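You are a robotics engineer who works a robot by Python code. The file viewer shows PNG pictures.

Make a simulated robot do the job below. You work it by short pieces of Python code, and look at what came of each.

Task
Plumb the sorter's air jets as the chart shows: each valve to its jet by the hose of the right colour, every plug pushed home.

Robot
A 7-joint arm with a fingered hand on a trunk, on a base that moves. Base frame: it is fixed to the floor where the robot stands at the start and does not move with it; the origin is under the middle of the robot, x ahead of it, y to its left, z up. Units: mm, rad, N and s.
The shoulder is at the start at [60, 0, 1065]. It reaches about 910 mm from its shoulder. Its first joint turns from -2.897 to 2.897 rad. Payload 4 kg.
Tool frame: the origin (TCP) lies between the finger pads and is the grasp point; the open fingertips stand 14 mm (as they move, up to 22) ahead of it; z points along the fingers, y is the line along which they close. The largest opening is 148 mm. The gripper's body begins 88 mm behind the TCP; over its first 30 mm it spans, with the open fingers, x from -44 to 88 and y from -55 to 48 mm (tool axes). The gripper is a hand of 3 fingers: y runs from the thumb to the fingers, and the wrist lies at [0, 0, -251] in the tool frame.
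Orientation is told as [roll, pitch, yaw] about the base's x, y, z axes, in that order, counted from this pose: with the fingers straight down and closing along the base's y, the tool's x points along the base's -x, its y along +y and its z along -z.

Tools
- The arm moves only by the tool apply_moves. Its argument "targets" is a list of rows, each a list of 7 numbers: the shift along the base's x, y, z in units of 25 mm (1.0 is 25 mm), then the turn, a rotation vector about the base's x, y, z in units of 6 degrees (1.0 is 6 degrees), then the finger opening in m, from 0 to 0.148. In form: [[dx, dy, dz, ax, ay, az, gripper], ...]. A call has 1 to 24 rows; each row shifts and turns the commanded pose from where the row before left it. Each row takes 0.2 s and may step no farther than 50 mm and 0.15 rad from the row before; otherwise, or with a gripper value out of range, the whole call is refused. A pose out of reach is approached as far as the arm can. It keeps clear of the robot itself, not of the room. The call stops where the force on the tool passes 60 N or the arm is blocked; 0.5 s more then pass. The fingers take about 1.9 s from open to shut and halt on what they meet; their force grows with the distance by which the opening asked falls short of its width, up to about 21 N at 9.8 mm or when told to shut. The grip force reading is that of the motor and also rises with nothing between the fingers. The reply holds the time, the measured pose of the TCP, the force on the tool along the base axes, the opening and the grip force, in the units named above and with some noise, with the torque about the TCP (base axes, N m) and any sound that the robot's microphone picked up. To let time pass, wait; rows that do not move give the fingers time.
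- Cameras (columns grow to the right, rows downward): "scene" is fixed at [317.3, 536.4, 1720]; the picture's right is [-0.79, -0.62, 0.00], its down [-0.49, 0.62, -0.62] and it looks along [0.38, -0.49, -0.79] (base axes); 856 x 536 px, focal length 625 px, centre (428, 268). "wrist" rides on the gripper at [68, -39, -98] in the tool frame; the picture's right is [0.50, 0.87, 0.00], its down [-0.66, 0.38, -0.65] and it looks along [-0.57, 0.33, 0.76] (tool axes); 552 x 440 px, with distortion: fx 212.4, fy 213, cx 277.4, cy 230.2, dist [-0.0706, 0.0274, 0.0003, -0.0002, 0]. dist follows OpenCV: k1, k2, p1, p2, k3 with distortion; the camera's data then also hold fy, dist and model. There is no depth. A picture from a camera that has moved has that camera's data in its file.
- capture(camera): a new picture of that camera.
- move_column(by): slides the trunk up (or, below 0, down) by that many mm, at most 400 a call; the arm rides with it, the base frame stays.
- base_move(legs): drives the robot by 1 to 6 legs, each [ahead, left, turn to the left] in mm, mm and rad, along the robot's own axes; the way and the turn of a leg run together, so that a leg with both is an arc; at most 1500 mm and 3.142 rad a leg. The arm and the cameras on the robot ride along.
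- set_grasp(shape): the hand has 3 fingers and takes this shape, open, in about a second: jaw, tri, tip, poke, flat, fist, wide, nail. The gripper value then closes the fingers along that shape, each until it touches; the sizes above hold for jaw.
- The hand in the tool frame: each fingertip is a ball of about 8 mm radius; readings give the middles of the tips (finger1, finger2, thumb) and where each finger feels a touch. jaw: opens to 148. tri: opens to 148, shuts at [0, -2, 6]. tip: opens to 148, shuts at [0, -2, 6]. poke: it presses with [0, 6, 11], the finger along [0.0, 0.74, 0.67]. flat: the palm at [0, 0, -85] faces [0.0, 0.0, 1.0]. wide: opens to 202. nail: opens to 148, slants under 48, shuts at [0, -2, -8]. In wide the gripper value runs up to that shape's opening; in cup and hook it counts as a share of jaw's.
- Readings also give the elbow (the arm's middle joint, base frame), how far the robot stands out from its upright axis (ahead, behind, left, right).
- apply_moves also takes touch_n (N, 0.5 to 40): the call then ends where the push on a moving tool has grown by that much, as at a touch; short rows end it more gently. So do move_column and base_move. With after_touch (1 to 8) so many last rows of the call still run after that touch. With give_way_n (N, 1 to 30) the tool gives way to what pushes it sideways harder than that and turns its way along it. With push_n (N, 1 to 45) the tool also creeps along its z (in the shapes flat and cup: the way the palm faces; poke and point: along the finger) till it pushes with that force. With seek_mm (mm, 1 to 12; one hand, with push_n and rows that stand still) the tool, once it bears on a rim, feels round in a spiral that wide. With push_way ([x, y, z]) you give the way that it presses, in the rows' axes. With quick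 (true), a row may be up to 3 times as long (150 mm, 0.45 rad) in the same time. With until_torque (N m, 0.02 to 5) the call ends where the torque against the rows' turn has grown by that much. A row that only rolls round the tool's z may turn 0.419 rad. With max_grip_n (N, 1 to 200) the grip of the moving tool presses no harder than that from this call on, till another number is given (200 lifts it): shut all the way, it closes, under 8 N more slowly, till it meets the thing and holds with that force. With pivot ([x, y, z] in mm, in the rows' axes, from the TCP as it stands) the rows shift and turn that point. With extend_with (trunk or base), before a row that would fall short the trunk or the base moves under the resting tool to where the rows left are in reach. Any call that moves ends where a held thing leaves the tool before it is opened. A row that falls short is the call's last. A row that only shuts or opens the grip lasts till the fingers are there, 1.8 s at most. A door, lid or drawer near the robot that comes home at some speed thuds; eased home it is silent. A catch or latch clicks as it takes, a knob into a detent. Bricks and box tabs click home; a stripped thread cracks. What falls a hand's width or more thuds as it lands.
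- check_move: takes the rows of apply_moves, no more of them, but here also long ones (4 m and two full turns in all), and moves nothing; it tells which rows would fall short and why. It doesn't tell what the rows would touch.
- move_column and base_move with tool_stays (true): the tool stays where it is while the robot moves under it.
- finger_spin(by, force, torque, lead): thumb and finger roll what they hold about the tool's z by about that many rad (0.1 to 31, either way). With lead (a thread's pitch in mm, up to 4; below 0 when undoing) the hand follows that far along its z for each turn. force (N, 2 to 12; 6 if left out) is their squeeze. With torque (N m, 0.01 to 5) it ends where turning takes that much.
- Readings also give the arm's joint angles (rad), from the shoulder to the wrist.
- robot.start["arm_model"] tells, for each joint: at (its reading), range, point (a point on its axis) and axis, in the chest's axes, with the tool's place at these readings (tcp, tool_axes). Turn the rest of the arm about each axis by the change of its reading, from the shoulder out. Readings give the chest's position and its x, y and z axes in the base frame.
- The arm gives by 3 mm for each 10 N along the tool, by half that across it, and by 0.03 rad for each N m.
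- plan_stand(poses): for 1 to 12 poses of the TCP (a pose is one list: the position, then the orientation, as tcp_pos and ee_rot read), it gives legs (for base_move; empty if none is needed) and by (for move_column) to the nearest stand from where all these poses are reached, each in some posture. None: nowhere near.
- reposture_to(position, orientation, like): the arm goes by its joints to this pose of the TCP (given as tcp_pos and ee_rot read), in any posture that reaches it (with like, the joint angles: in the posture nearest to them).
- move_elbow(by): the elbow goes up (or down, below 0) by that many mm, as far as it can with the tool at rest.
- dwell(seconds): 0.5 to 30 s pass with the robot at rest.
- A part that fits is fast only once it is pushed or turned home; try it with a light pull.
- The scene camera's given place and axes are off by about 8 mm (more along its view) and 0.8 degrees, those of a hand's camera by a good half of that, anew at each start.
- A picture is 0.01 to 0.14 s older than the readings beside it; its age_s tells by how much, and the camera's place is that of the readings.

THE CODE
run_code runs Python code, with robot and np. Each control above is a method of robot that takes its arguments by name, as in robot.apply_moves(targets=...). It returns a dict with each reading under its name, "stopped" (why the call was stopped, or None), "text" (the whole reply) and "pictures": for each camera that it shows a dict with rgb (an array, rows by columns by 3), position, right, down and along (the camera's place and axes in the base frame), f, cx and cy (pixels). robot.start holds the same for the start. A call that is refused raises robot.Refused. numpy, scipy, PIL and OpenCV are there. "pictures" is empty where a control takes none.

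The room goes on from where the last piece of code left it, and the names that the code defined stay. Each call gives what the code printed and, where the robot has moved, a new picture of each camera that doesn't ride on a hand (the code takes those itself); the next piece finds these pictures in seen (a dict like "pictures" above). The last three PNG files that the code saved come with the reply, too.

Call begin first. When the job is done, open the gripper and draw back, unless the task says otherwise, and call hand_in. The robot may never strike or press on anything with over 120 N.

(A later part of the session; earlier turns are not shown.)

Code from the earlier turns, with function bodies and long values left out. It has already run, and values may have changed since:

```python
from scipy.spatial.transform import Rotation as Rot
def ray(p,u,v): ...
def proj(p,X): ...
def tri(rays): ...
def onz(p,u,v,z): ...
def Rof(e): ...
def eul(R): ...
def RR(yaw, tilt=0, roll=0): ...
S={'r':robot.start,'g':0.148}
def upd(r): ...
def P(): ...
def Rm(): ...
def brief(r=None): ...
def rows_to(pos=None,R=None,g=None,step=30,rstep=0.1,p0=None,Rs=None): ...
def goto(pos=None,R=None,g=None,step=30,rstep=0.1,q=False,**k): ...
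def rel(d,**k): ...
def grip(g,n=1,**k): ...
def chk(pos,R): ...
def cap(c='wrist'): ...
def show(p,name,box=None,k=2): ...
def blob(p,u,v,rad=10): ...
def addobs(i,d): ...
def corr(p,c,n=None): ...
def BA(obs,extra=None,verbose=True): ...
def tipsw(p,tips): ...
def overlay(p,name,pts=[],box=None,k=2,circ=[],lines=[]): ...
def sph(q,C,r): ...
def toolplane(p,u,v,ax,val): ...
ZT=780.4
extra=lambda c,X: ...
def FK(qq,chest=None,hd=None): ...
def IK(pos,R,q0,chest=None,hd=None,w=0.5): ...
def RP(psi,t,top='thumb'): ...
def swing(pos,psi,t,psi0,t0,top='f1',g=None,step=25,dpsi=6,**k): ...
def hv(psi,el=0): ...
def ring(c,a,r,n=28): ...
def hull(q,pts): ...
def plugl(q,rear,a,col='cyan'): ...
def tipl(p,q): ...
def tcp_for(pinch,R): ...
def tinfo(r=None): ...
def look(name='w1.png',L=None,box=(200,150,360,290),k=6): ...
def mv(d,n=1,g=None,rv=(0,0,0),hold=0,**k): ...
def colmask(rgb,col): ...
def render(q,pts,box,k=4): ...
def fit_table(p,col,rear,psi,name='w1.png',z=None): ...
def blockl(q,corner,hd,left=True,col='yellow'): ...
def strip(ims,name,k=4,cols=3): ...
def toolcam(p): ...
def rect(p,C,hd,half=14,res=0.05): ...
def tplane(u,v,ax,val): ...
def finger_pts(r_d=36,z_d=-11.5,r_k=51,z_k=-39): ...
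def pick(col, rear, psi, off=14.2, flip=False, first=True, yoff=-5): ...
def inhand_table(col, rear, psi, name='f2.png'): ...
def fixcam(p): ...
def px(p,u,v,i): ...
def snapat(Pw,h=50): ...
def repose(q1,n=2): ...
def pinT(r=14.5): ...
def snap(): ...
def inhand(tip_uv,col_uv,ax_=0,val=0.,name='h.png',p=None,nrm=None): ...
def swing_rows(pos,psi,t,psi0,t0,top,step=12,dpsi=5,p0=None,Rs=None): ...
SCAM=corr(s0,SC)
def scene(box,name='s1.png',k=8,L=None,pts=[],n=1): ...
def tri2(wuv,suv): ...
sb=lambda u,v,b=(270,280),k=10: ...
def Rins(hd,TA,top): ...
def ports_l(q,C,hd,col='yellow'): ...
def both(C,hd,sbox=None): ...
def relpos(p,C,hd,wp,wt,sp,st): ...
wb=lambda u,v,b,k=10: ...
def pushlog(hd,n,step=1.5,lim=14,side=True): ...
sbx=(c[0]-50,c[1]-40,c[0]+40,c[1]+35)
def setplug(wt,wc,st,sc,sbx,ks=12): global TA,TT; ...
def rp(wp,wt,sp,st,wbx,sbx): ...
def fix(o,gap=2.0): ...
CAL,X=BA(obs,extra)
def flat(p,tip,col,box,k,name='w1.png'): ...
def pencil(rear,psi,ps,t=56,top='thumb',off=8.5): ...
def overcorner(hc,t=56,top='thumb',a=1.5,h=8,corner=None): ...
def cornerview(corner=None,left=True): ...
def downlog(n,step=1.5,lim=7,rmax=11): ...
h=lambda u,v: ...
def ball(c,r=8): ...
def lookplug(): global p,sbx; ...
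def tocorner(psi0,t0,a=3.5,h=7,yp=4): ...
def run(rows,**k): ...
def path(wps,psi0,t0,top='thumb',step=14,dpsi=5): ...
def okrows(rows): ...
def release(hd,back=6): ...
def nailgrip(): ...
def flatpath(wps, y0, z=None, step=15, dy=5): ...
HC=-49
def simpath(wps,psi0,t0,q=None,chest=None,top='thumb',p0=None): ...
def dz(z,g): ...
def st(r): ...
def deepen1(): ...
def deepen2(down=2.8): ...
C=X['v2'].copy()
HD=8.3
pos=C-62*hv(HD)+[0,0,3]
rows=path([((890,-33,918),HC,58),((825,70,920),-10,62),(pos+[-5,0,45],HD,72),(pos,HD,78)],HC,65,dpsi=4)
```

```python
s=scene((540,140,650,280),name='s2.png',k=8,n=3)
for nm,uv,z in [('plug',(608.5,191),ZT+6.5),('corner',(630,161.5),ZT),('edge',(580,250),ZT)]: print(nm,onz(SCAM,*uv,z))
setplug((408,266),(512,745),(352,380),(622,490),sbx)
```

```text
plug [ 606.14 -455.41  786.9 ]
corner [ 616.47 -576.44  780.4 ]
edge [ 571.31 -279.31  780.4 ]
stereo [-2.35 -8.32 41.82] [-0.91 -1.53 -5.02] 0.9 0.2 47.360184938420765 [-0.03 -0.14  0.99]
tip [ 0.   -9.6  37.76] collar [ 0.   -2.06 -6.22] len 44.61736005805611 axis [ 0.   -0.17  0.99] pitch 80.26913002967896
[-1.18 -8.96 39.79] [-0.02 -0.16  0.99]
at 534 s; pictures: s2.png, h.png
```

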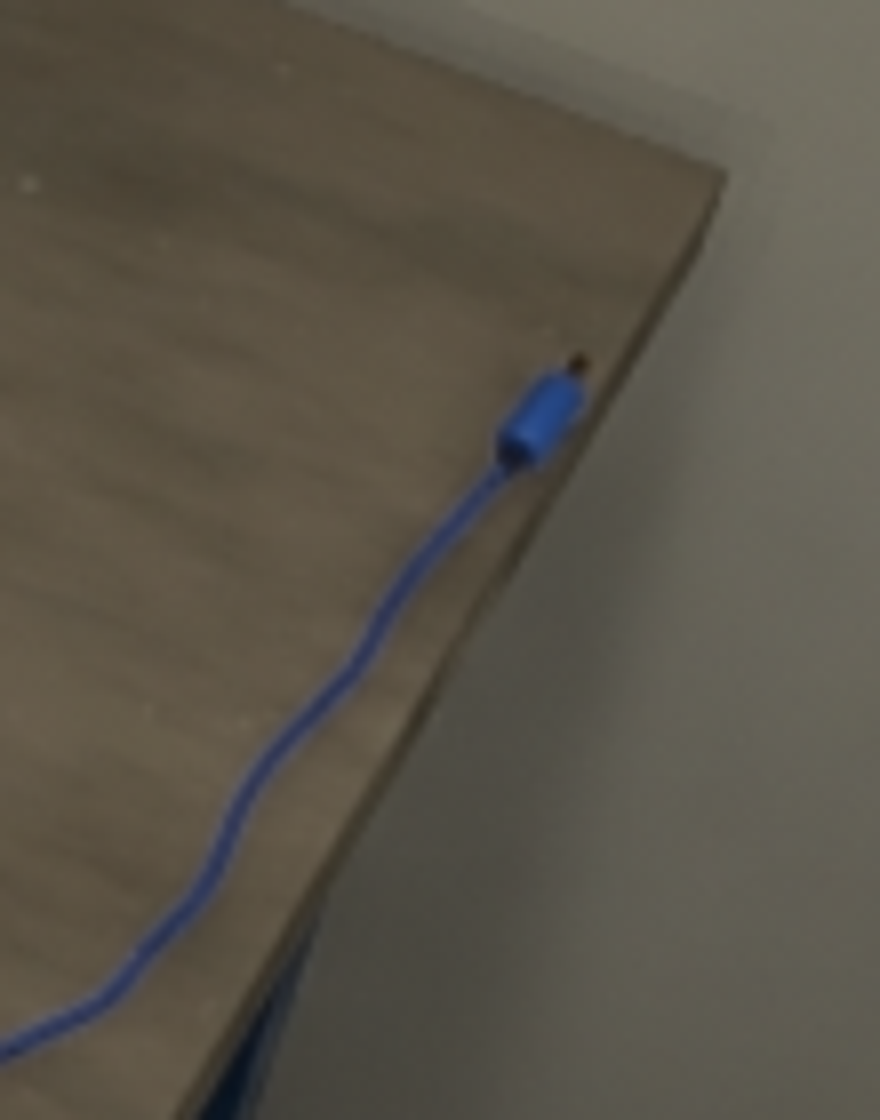

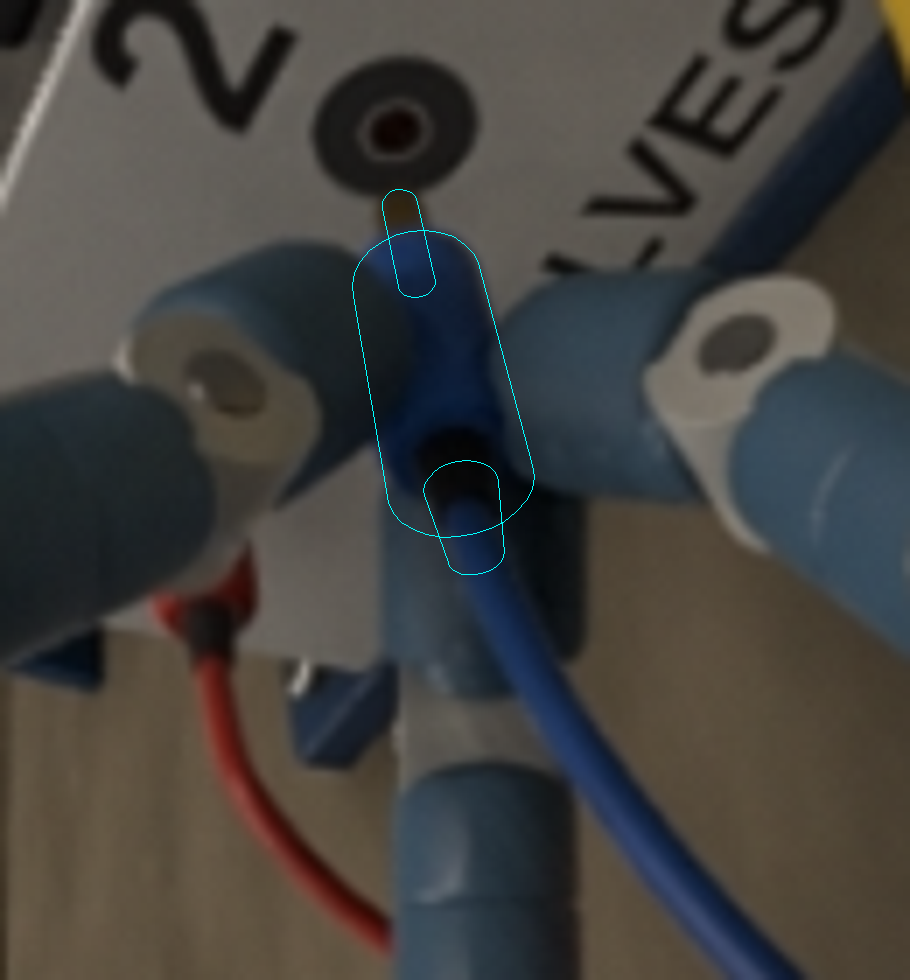

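```python
def farblue():
    im=cap('scene')['rgb'][165:225,585:635].astype(float); m=(im[...,2]-im[...,0]>60)
    v,u=np.nonzero(m); 
    if len(u)<5: print('far blue not seen'); return
    print('far blue',round(u.mean()+585,1),round(v.mean()+165,1),onz(SCAM,u.mean()+585,v.mean()+165,ZT+6.5))
farblue()
TT=np.array([-2.5,-8.2,42.]); TA=np.array([-.045,-.13,.99]); TA/=np.linalg.norm(TA)
Ri=Rins(HD,TA,'thumb'); Ri=Rot.from_rotvec(np.radians(8)*hv(HD)).as_matrix()@Ri
tg=C-8*hv(HD)-Ri@TT; print(tg,np.degrees(eul(Ri)))
if okrows(rows_to(tg,Ri,step=6,rstep=.03)+[[*map(float,10*hv(HD)/25),0,0,0,0]]*3):
    goto(tg-4*hv(HD),Ri,step=4,rstep=.025,touch_n=3); farblue(); mv(tg-P(),2,hold=2,touch_n=3); print(S['r']['joint angles']); farblue()
    p=both(C,HD)
```

```text
far blue 607.6 191.5 [ 606.89 -452.84  786.9 ]
[827.26 129.45 838.05] [-82.14  -8.27  95.69]
every row is in reach
t 535.6 pos [822.4, 128.6, 838.4] rot [-82.3  -8.1  96. ] F [0.0, -0.3, 0.8] T [0.03, 0.0, -0.02] open 14.7 gf 20.4 stop None
    ['touch: [[5.2, 0.4, 3.4], [-4.2, 0.7, 4.0], [0.3, -11.1, 5.1]]', "joints allow a turn about the tool's z of: [4.538, -3.665]"]
far blue 607.6 191.6 [ 606.76 -452.54  786.9 ]
t 536.5 pos [827.0, 130.0, 839.0] rot [-82.3  -8.1  96. ] F [-0.3, 0.0, -0.8] T [0.01, 0.01, -0.02] open 14.7 gf 19.9 stop None
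    ['mean force: [-0.46, 0.48, -0.22]', 'touch: [[5.0, 1.9, 3.8], [-4.1, 1.3, 3.7], [0.5, -10.5, 5.0]]', "joints allow a turn about the tool's z of: [4.538, -3.665]"]
tips [[8.7, 5.4, 3.7], [-7.1, 4.3, 3.4], [0.5, -16.2, 4.7]] touch [[5.0, 1.9, 3.8], [-4.1, 1.3, 3.7], [0.5, -10.5, 5.0]] meanF [-0.46, 0.48, -0.22]
[0.042, 1.21, -0.546, 2.005, 2.752, 1.646, 0.604]
far blue 607.6 191.5 [ 606.89 -452.84  786.9 ]
tip rel port: ahead -8.2 left 0.8 up 1.0 axis [8.56 0.12]
wbox (np.int64(226), np.int64(153), np.int64(316), np.int64(253))
sbox (np.int64(294), np.int64(257), np.int64(364), np.int64(317))
at 537 s; pictures: scene, w1.png, s1.png
```

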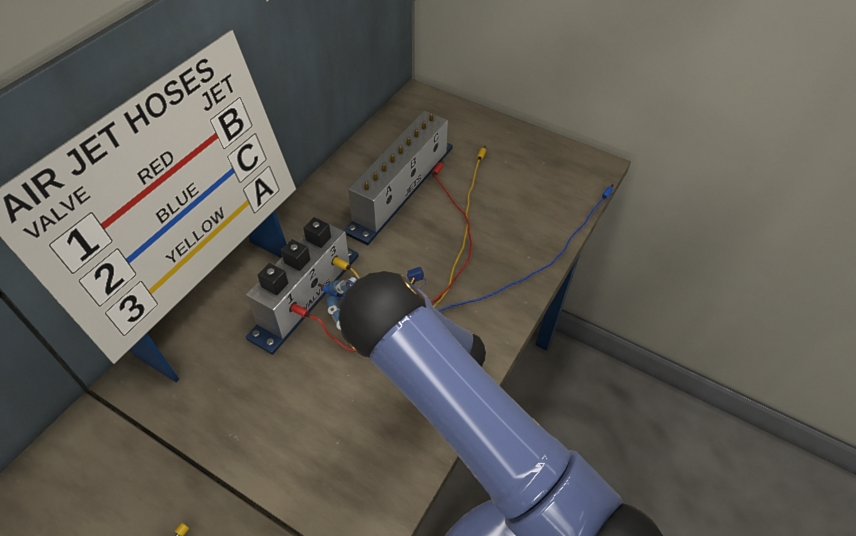

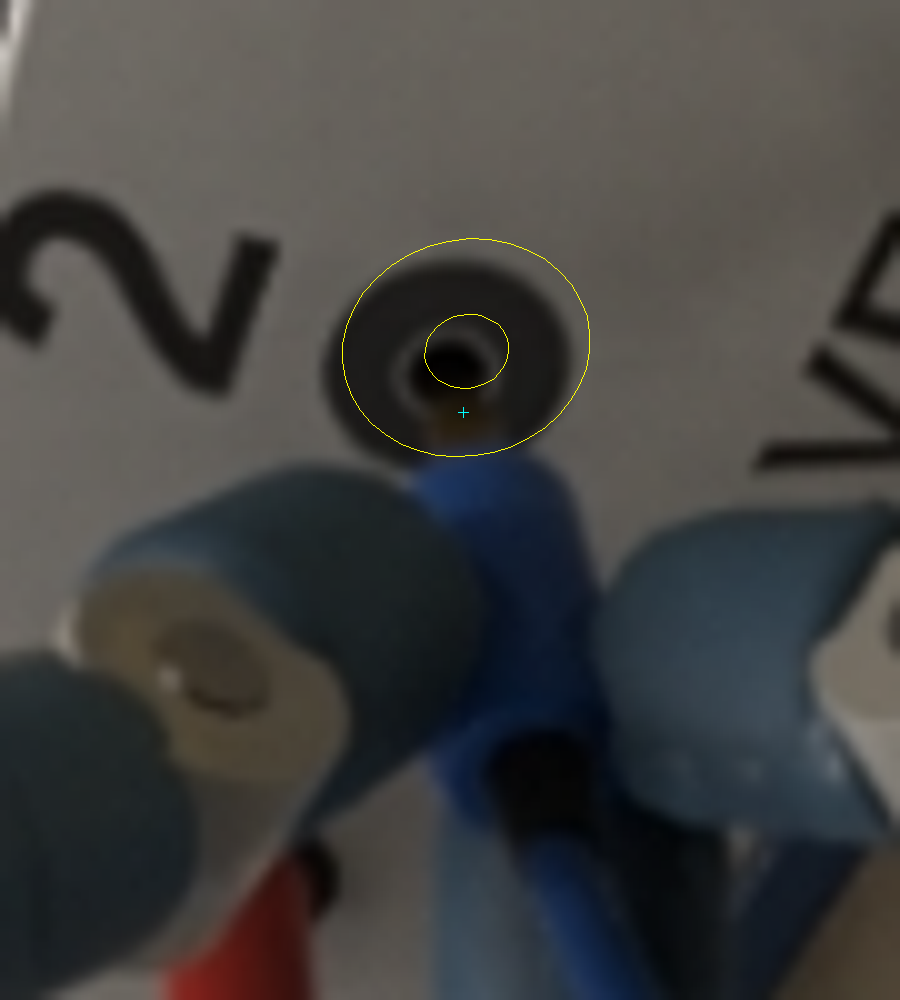

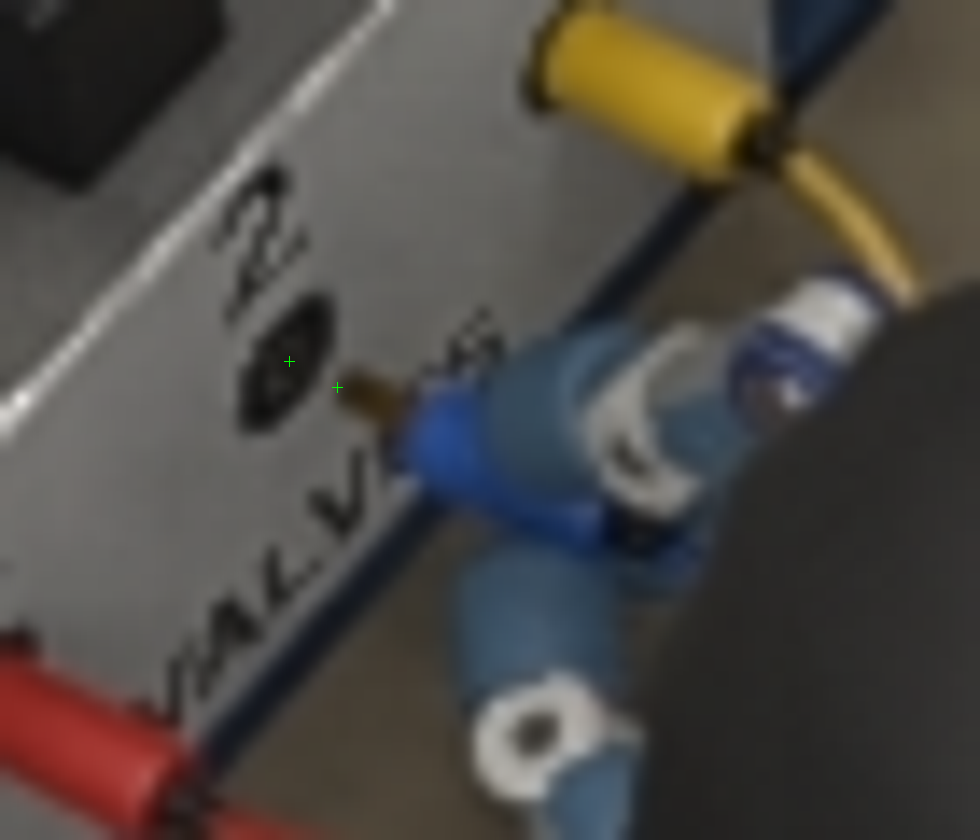

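```python
o=rp((447,367),(458,413),(287,364),(346,388),(226,153),(294,257))
fix(o,2.5); p=both(C,HD); farblue()
```

```text
tip rel port (ahead,left,up) [-8.46 -0.89  0.34] [0.1, 0.1, 0.1, 0.3]
t 537.4 pos [831.8, 132.7, 837.5] rot [-82.3  -8.1  96.1] F [0.2, -0.5, 0.7] T [-0.02, -0.03, -0.01] open 14.7 gf 20.2 stop None
    ['mean force: [-0.21, -0.01, -0.12]', 'touch: [[5.8, 2.5, 3.9], [-4.4, 0.8, 4.3], [0.3, -10.8, 5.2]]', "joints allow a turn about the tool's z of: [4.538, -3.665]"]
tips [[8.7, 5.4, 3.7], [-7.1, 4.3, 3.4], [0.5, -16.2, 4.7]] touch [[5.8, 2.5, 3.9], [-4.4, 0.8, 4.3], [0.3, -10.8, 5.2]] meanF [-0.21, -0.01, -0.12]
tip rel port: ahead -3.0 left 2.9 up -0.5 axis [8.67 0.12]
wbox (np.int64(226), np.int64(153), np.int64(316), np.int64(253))
sbox (np.int64(294), np.int64(257), np.int64(364), np.int64(317))
far blue 608.7 192.8 [ 603.23 -451.01  786.9 ]
at 537 s; pictures: scene, w1.png, s1.png
```

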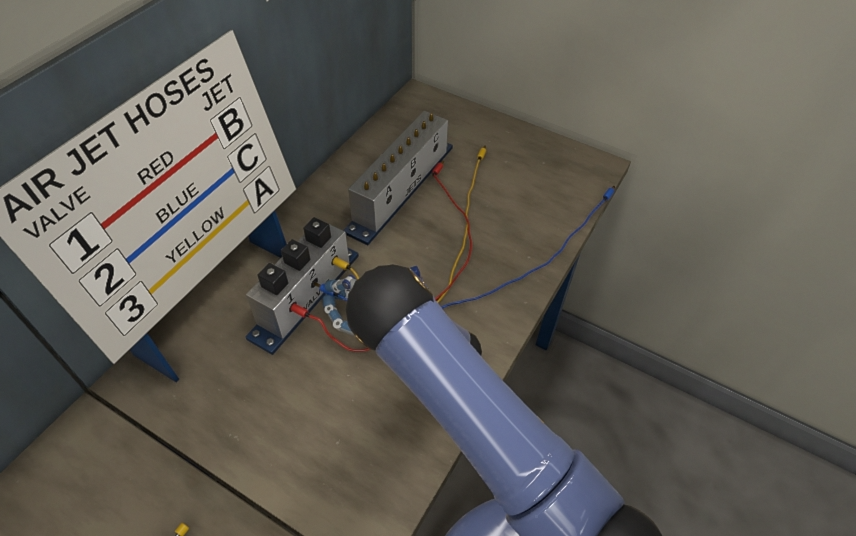

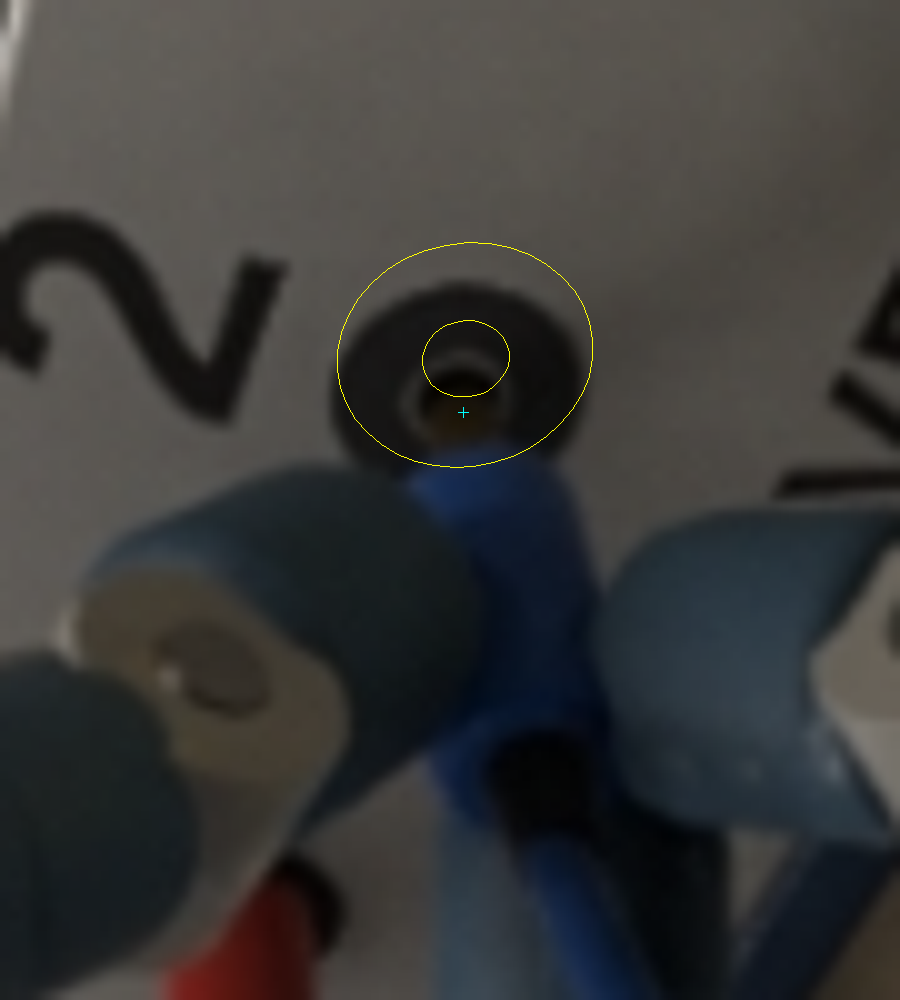

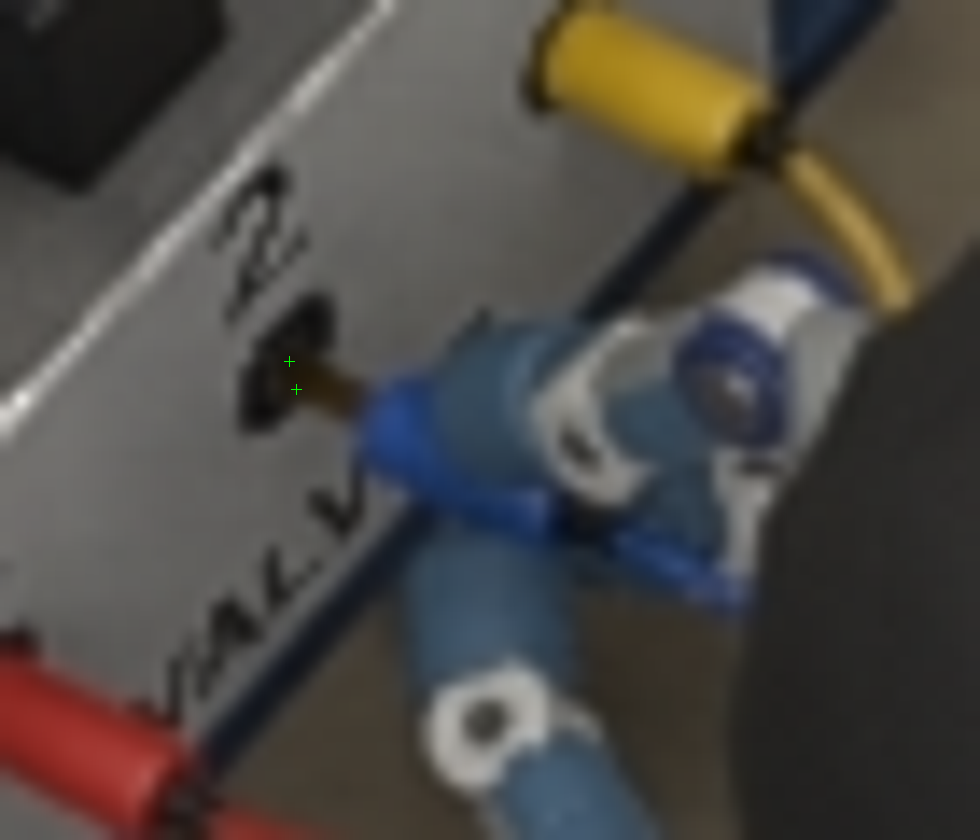

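```python
def RPr(ps,t,ro=0): return RP(ps,t)@Rot.from_euler('z',ro,degrees=True).as_matrix()
def ptr(R=None):
    R=Rm() if R is None else R; z=R[:,2]; ps=np.degrees(np.arctan2(z[1],z[0])); t=np.degrees(np.arccos(-z[2]))
    return ps,t,np.degrees(Rot.from_matrix(RP(ps,t).T@R).as_rotvec()[2])
def path3(wps,step=14,dang=5,start=None):
    rows=[];p0=P();Rs=Rm(); a0=np.array(ptr() if start is None else start,float)
    for pos,*a1 in wps:
        pos=np.array(pos,float);a1=np.array(a1,float)
        n=int(max(1,np.ceil(np.linalg.norm(pos-p0)/step),np.ceil(np.linalg.norm(a1-a0)/dang)))
        pp=p0
        for i in range(1,n+1):
            pn=p0+(pos-p0)*i/n; Rn=RPr(*(a0+(a1-a0)*i/n)); rows+=rows_to(pn,Rn,None,step=1e3,rstep=9,p0=pp,Rs=Rs); pp,Rs=pn,Rn
        p0,a0=pos,a1
    return rows
def go3(wps,step=14,dang=5,start=None,**k):
    rows=path3(wps,step,dang,start)
    if not okrows(rows): raise RuntimeError('unreachable')
    r=run(rows,**k); brief(r); print(r['joint angles'],r['elbow'],np.round(ptr(),1)); return r
print(ptr())
go3([((812,120,842),8,74,22)],step=6,dang=3,max_grip_n=10); farblue()
go3([((803,112,850),10,62,50)],step=6,dang=4); farblue()
```

```text
(np.float64(7.176886955028461), np.float64(82.3538459496109), np.float64(8.151670406136697))
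every row is in reach
t 538.9 pos [811.8, 118.4, 842.6] rot [-73.1 -21.1  91.1] F [-0.8, -0.5, -0.9] T [0.02, -0.03, 0.0] open 13.6 gf 9.3 stop None
    ['touch: [[4.7, 1.4, 4.4], [-4.0, 1.3, 4.5], [0.4, -11.7, 6.0]]', "joints allow a turn about the tool's z of: [4.014, -4.189]"]
[0.178, 1.038, -0.447, 2.07, 2.539, 1.436, 0.754] [564.4, 221.3, 1208.2] [ 7.4 74.2 22. ]
far blue not seen
every row is in reach
t 542.0 pos [803.0, 112.0, 848.7] rot [-50.4 -42.5  70.9] F [-0.9, 0.1, -1.0] T [-0.01, -0.03, 0.01] open 13.6 gf 10.0 stop None
    ['touch: [[4.9, 1.5, 4.0], [-2.4, 1.2, 4.9], [-0.3, -12.4, 6.5]]', "joints allow a turn about the tool's z of: [3.142, -5.236]"]
[0.229, 0.873, -0.428, 2.068, 2.292, 1.129, 1.321] [531.8, 214.1, 1254.2] [10.2 62.  50. ]
far blue not seen
at 543 s; pictures: scene
```

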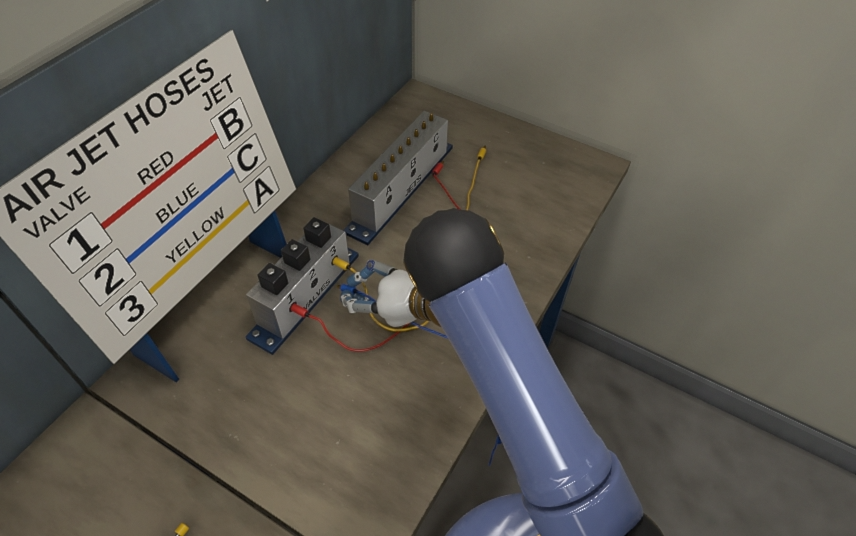

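```python
go3([((808,124,846),8,74,18),((824,129.5,838.5),7.2,82.3,4)],step=6,dang=4,touch_n=4)
mv([0,0,0],3,max_grip_n=20)
scene((400,280,640,520),name='s2.png',k=4,n=2)
lookplug()
```

```text
every row is in reach
t 549.5 pos [825.4, 128.5, 839.6] rot [-82.2  -4.1  96.7] F [-0.6, -0.8, -0.1] T [-0.01, 0.02, 0.0] open 13.6 gf 10.1 stop None
    ['touch: [[5.2, 0.9, 4.0], [-2.4, 0.9, 5.9], [-0.7, -12.4, 6.2]]', "joints allow a turn about the tool's z of: [4.712, -3.665]"]
[0.159, 1.147, -0.422, 2.011, 2.66, 1.59, 0.422] [578.2, 227.2, 1172.4] [ 7.3 82.2  4.2]
t 550.7 pos [825.4, 128.7, 839.2] rot [-82.1  -4.2  96.7] F [0.0, 0.1, 0.2] T [-0.02, 0.0, 0.02] open 12.8 gf 14.3 stop None
    ['mean force: [-0.29, 0.17, -0.07]', 'touch: [[3.3, 1.3, 3.8], [-0.8, 1.2, 4.3], [0.6, -13.2, 4.6]]', "joints allow a turn about the tool's z of: [4.712, -3.665]"]
tips [[4.8, 6.1, 3.7], [-4.1, 3.1, 3.1], [0.3, -17.9, 5.9]] touch [[3.3, 1.3, 3.8], [-0.8, 1.2, 4.3], [0.6, -13.2, 4.6]] meanF [-0.29, 0.17, -0.07]
(np.int64(290), np.int64(255), np.int64(370), np.int64(335))
at 555 s; pictures: scene, s2.png, w1.png, s1.png
```

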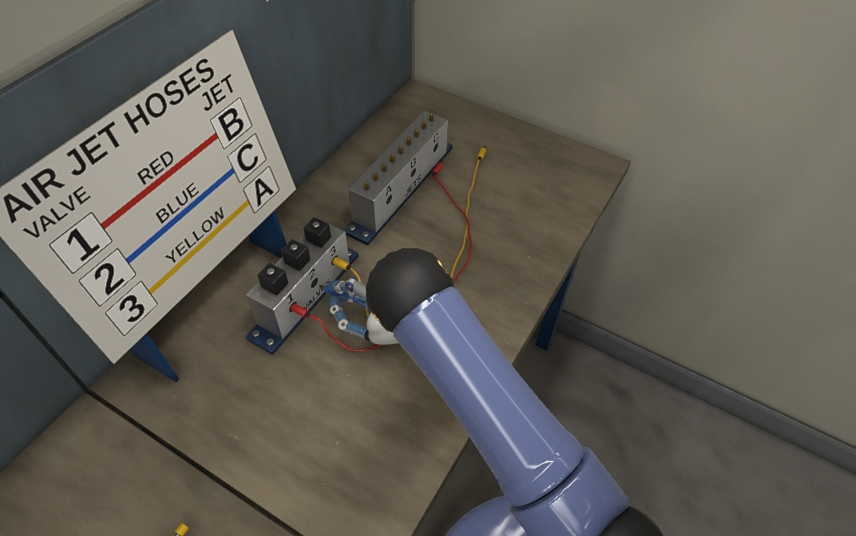

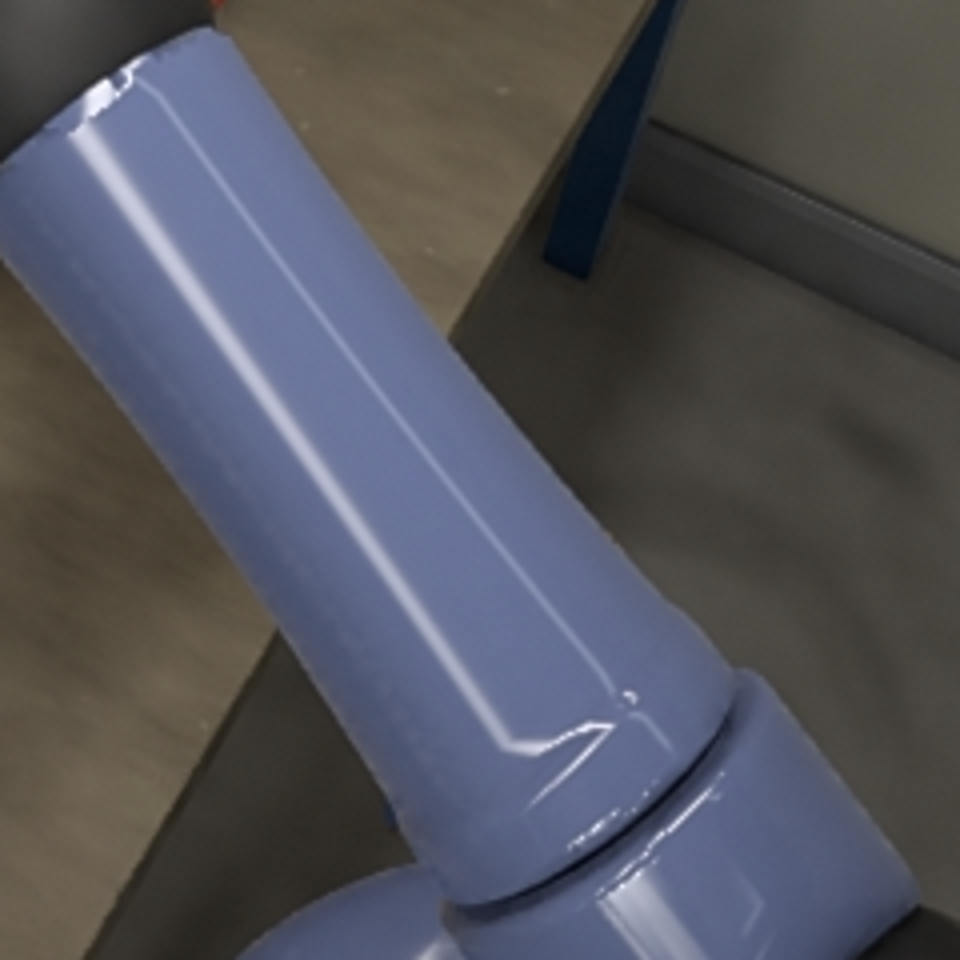

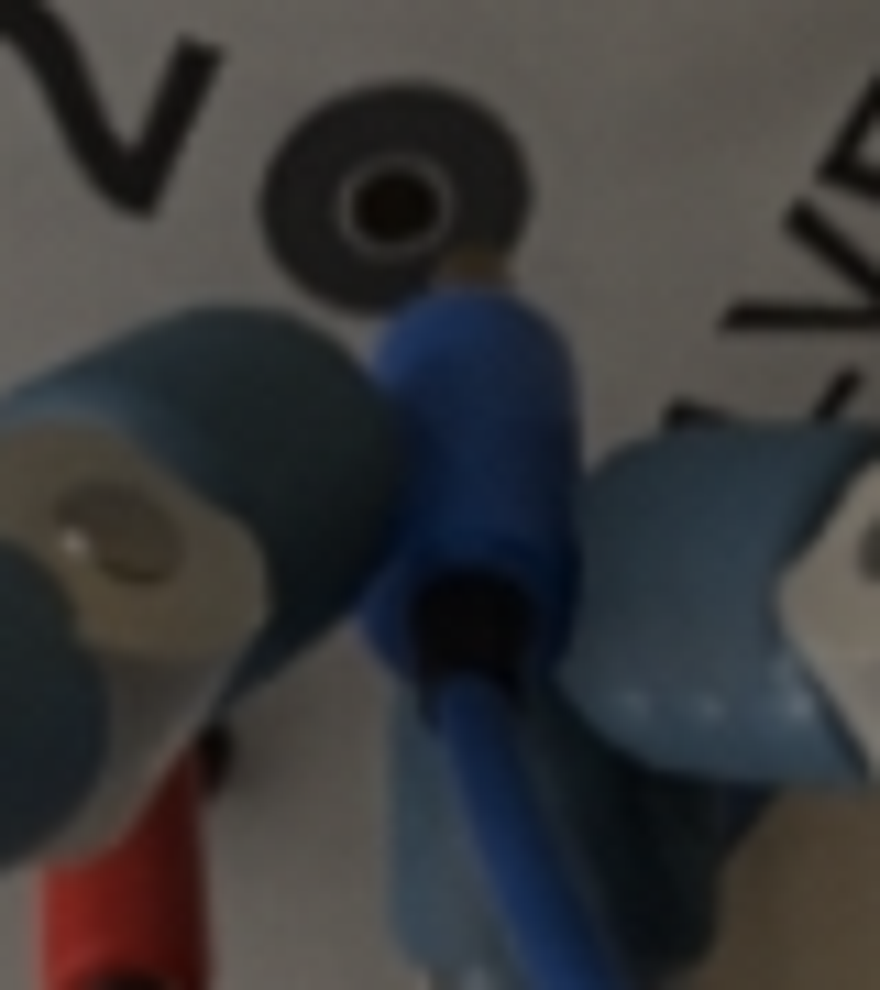

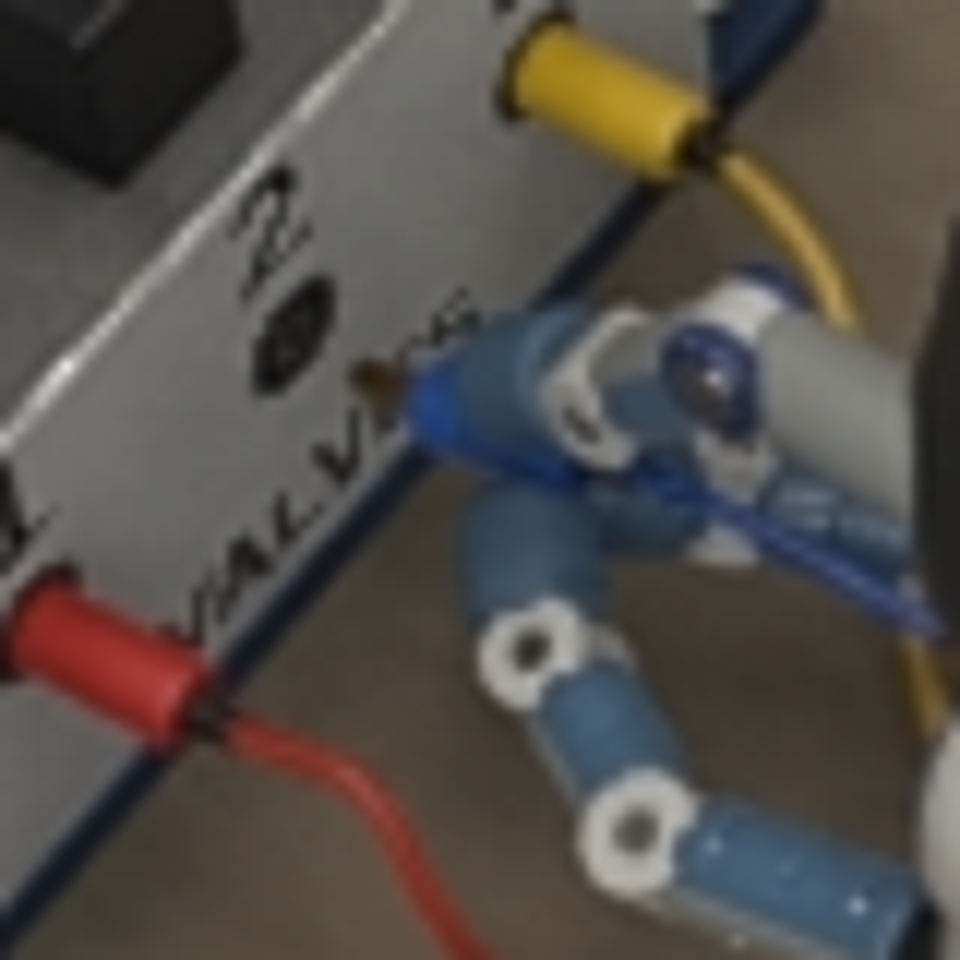

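```python
r=run([dz(0,0)]*2,max_grip_n=7); st(r)
setplug((478,268),(478,690),(360,376),(622,478),sbx)
o=relpos(p,C,HD,wb(394,203,(235,170),11),wb(478,268,(235,170),11),wb(293,336,sbx,12),wb(360,376,sbx,12))
p=cap(); overlay(p,'w1.png',box=(235,170,315,260),k=11)
```

```text
[825.4, 128.7, 839.2] F [-0.42, -0.39, 0.12] op 11.9 gf 5.5 [[7.0, 6.3, 3.4], [-4.6, 4.4, 3.9], [0.3, -17.9, 5.9]] [[3.2, 2.6, 4.5], [-0.6, 1.0, 4.1], [1.5, -13.2, 5.8]] None
stereo [-0.53 -3.73 42.8 ] [ 1.09 -4.74 -4.48] 0.6 0.7 47.31789123714249 [-0.03  0.02  1.  ]
tip [ 0.   -4.09 42.  ] collar [ 0.   -4.2  -2.86] len 44.865207435262526 axis [0. 0. 1.] pitch 89.86557813827636
[-0.26 -3.91 42.4 ] [-0.02  0.01  1.  ]
tip rel port (ahead,left,up) [-9.68 -2.17 -4.51] [0.2, 0.2, 0.2, 0.6]
at 560 s; pictures: scene, h.png, w1.png
```

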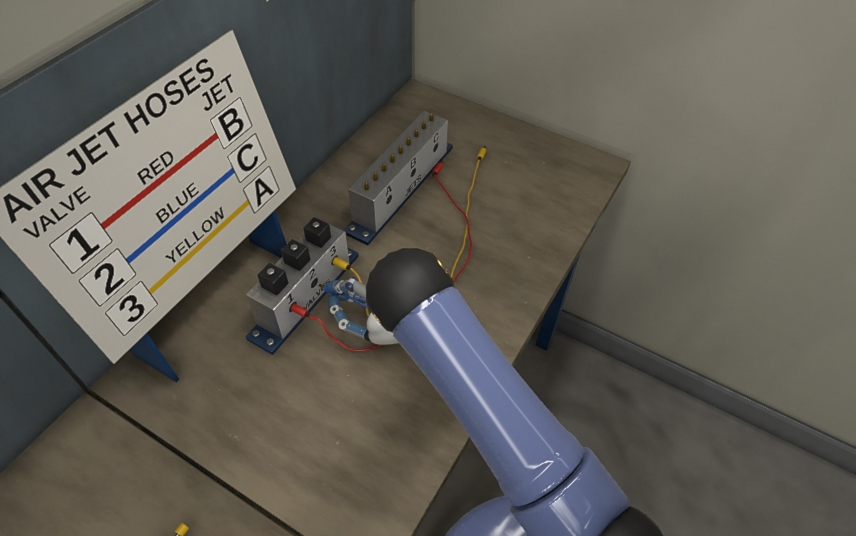

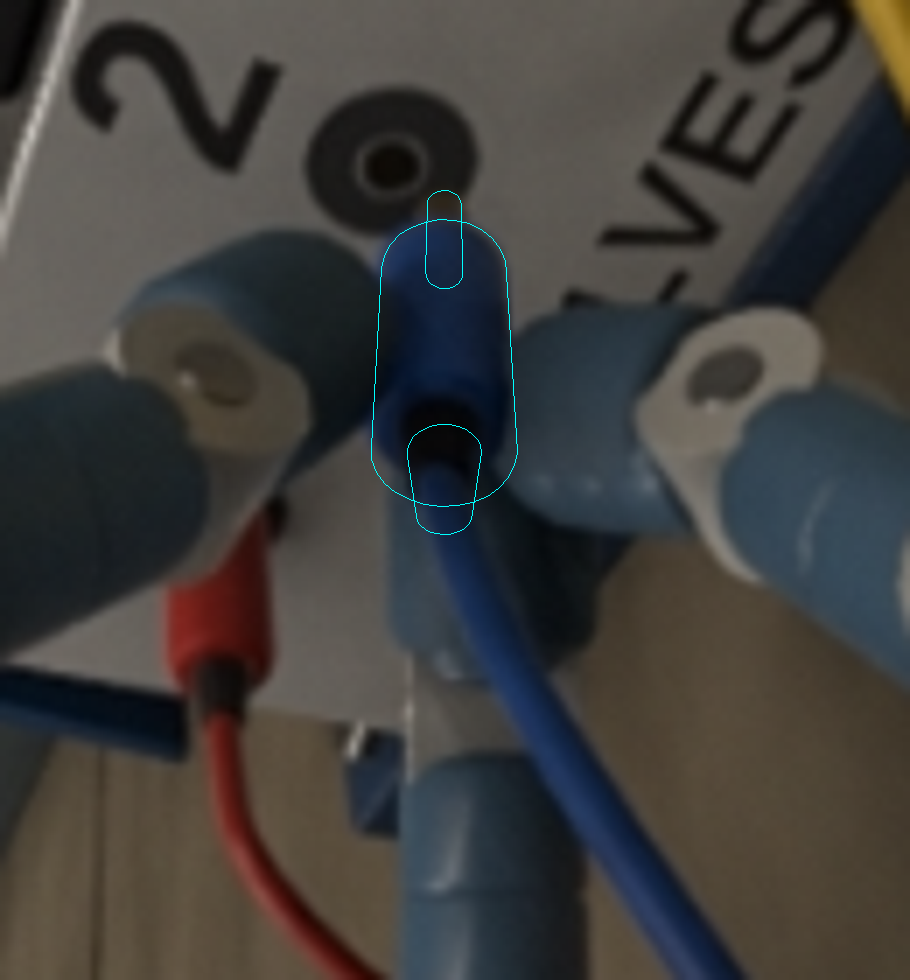

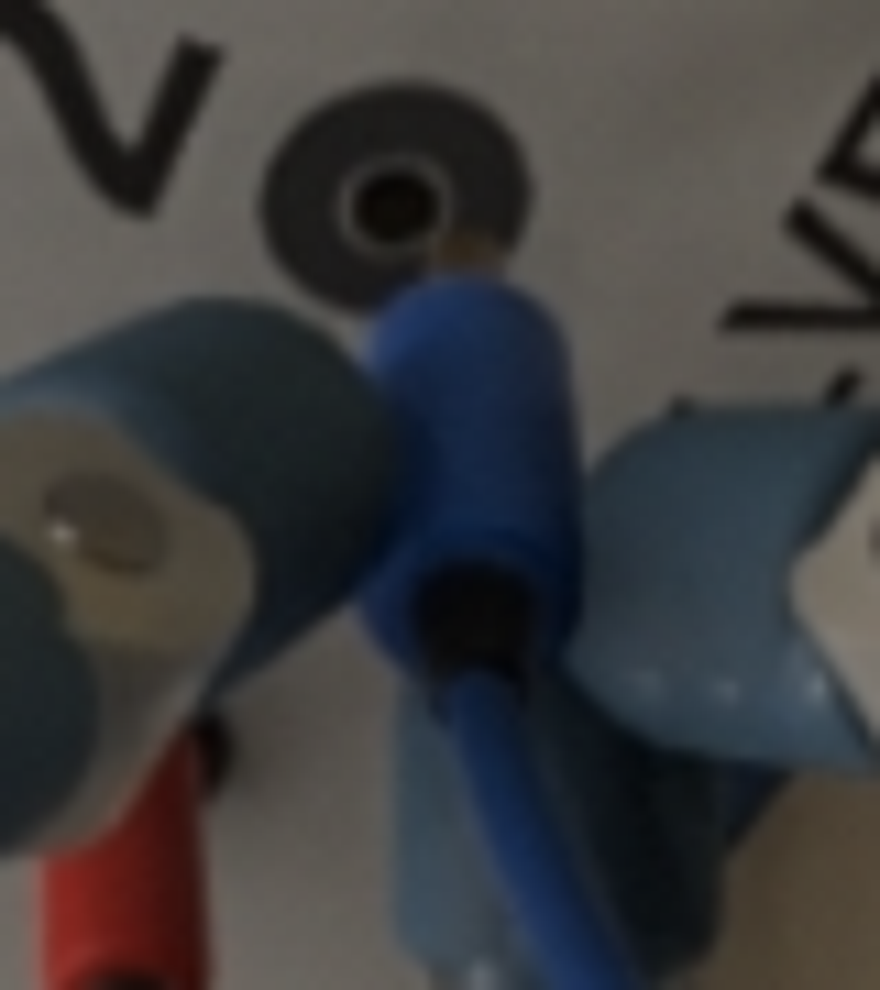

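```python
TT=np.array([-0.3,-4.6,43.0]); TA=np.array([-.02,0,1.])
R1=RPr(7.6,86.3,2); d=(Rm()-R1)@TT+5.5*hv(HD)+2.5*hv(HD+90)+[0,0,3.7]
rv=np.degrees(Rot.from_matrix(R1@Rm().T).as_rotvec())
mv(d,4,rv=rv,hold=2,touch_n=3); print(S['r']['joint angles'])
def both1(C,hd,n=1):
    p=cap(); q=corr(fixcam(p),CAL); R=Rm(); tw=P()+R@TT
    c=proj(q,tw).astype(int); box=(c[0]-45,c[1]-40,c[0]+45,c[1]+60)
    p2=dict(p); p2['rgb']=(255*(p['rgb']/255.)**.7).astype(np.uint8)
    overlay(p2,'w1.png',box=box,k=10); print('wbox',box)
    c=proj(SCAM,C).astype(int); box=(c[0]-20,c[1]-25,c[0]+50,c[1]+35); print('sbox',box)
    s=cap('scene'); s['rgb']=(255*(s['rgb']/255.)**.7).astype(np.uint8); overlay(s,'s1.png',box=box,k=14); return p
p=both1(C,HD)
```

```text
t 564.0 pos [830.2, 133.0, 838.5] rot [-86.2  -2.1  97.9] F [0.3, 0.4, -0.7] T [0.0, 0.0, -0.02] open 11.6 gf 4.8 stop None
    ['mean force: [-0.41, -0.05, -0.16]', 'touch: [[3.8, 1.2, 5.5], [-0.7, 0.3, 5.0], [0.9, -13.3, 5.9]]', "joints allow a turn about the tool's z of: [4.538, -3.491]"]
tips [[6.8, 6.4, 5.4], [-4.3, 4.7, 5.8], [0.3, -17.9, 5.9]] touch [[3.8, 1.2, 5.5], [-0.7, 0.3, 5.0], [0.9, -13.3, 5.9]] meanF [-0.41, -0.05, -0.16]
[0.258, 1.164, -0.307, 1.969, 2.627, 1.621, 0.291]
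wbox (np.int64(232), np.int64(152), np.int64(322), np.int64(252))
sbox (np.int64(294), np.int64(257), np.int64(364), np.int64(317))
at 566 s; pictures: scene, w1.png, s1.png
```

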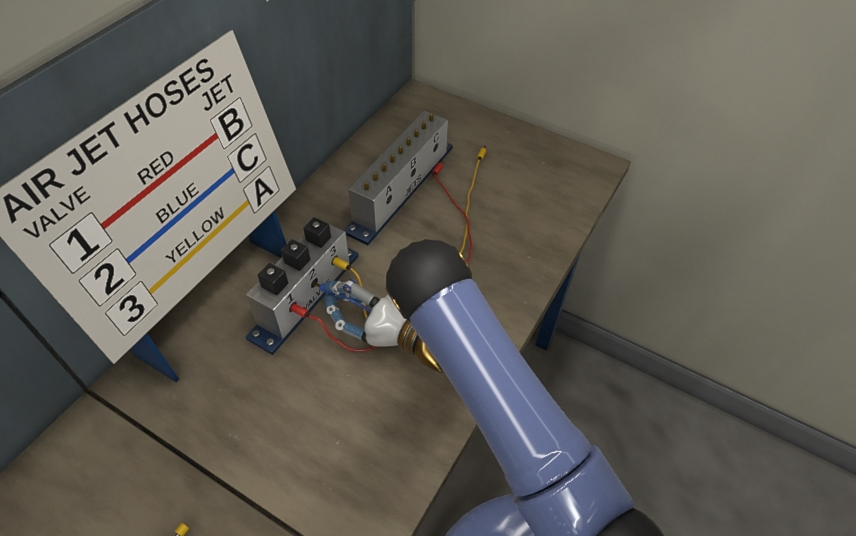

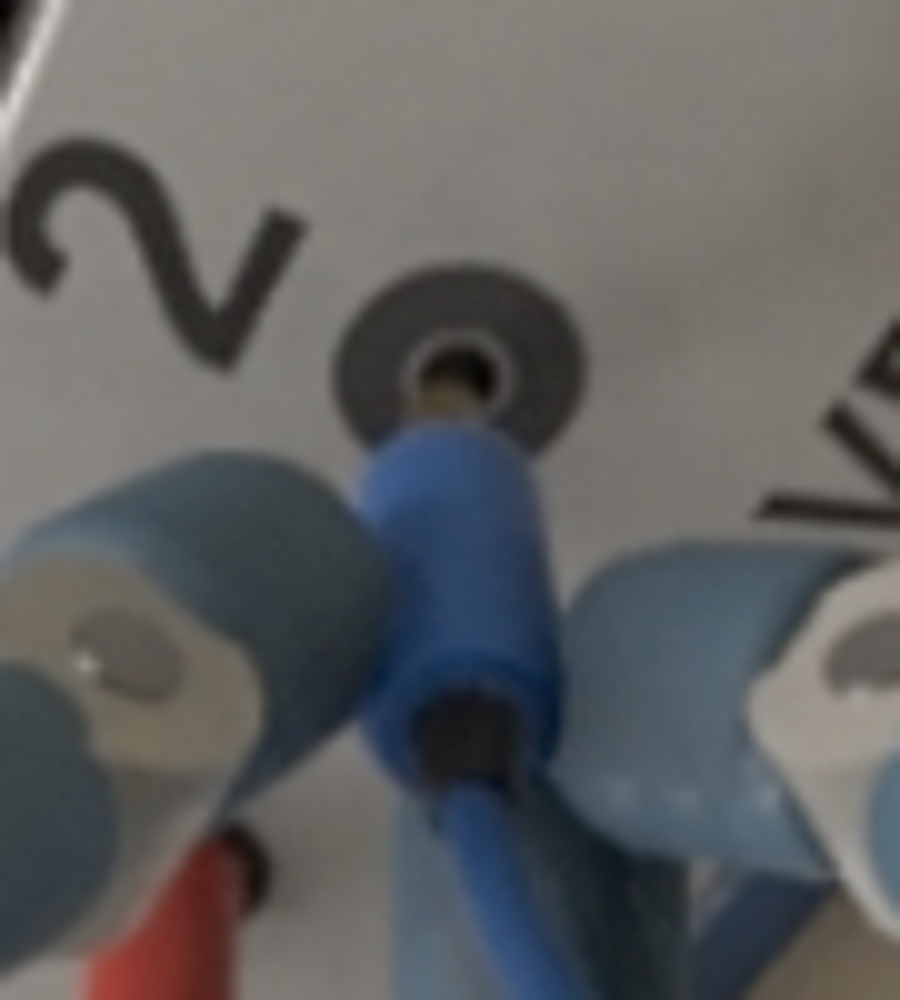

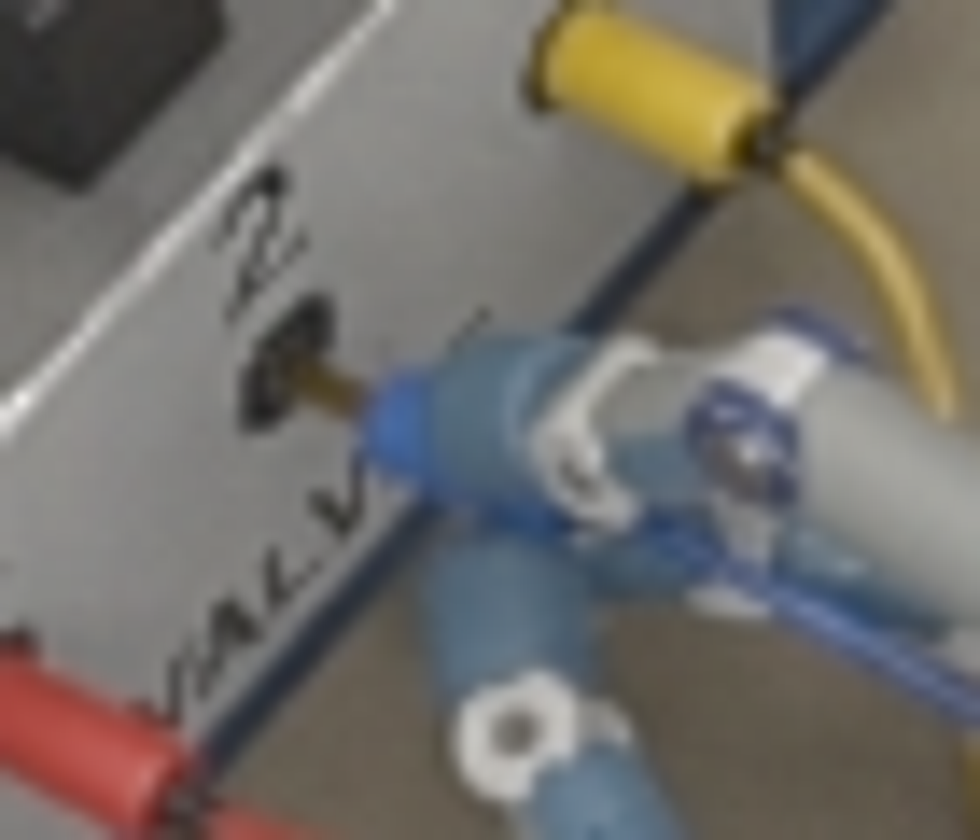

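```python
o=rp((459,375),(445,404),(287,364),(300,374),(232,152),(294,257))
mv(-o[1]*hv(HD+90)+[0,0,-o[2]],1,hold=1)
r=pushlog(HD,6,lim=2.5); tinfo()
```

```text
tip rel port (ahead,left,up) [-3.04  1.13  0.88] [0.1, 0.1, 0.1, 0.3]
t 569.2 pos [831.5, 131.5, 838.0] rot [-86.2  -2.1  97.9] F [-0.3, 0.4, 0.8] T [-0.02, 0.01, -0.01] open 11.5 gf 4.7 stop None
    ['touch: [[4.0, 2.3, 4.6], [-1.2, 0.3, 4.9], [1.3, -12.5, 6.9]]', "joints allow a turn about the tool's z of: [4.538, -3.491]"]
tips [[6.8, 6.4, 5.4], [-4.3, 4.7, 5.8], [0.3, -17.9, 5.9]] touch [[4.0, 2.3, 4.6], [-1.2, 0.3, 4.9], [1.3, -12.5, 6.9]] meanF None
0 depth -1.4 push,left,up [ 0.63 -0.24 -0.27] open 11.5 gf 5.1 [] None
1 depth -2.1 push,left,up [ 0.6  -0.43 -0.53] open 11.5 gf 4.7 [] None
2 depth -0.2 push,left,up [ 0.64  0.11 -0.22] open 11.5 gf 5.0 [] None
3 depth 2.0 push,left,up [ 1.43  0.05 -0.37] open 11.6 gf 4.8 [] None
4 depth 4.8 push,left,up [ 3.02 -0.12 -0.07] open 12.1 gf 7.1 [] None
tips [[6.8, 6.4, 5.4], [-3.8, 4.6, 4.9], [0.3, -17.9, 5.9]] touch [[3.8, 2.4, 3.9], [-0.8, 1.2, 4.4], [1.7, -12.7, 5.6]] meanF [-2.97, -0.55, -0.07]
at 579 s; pictures: scene, w2.png
```

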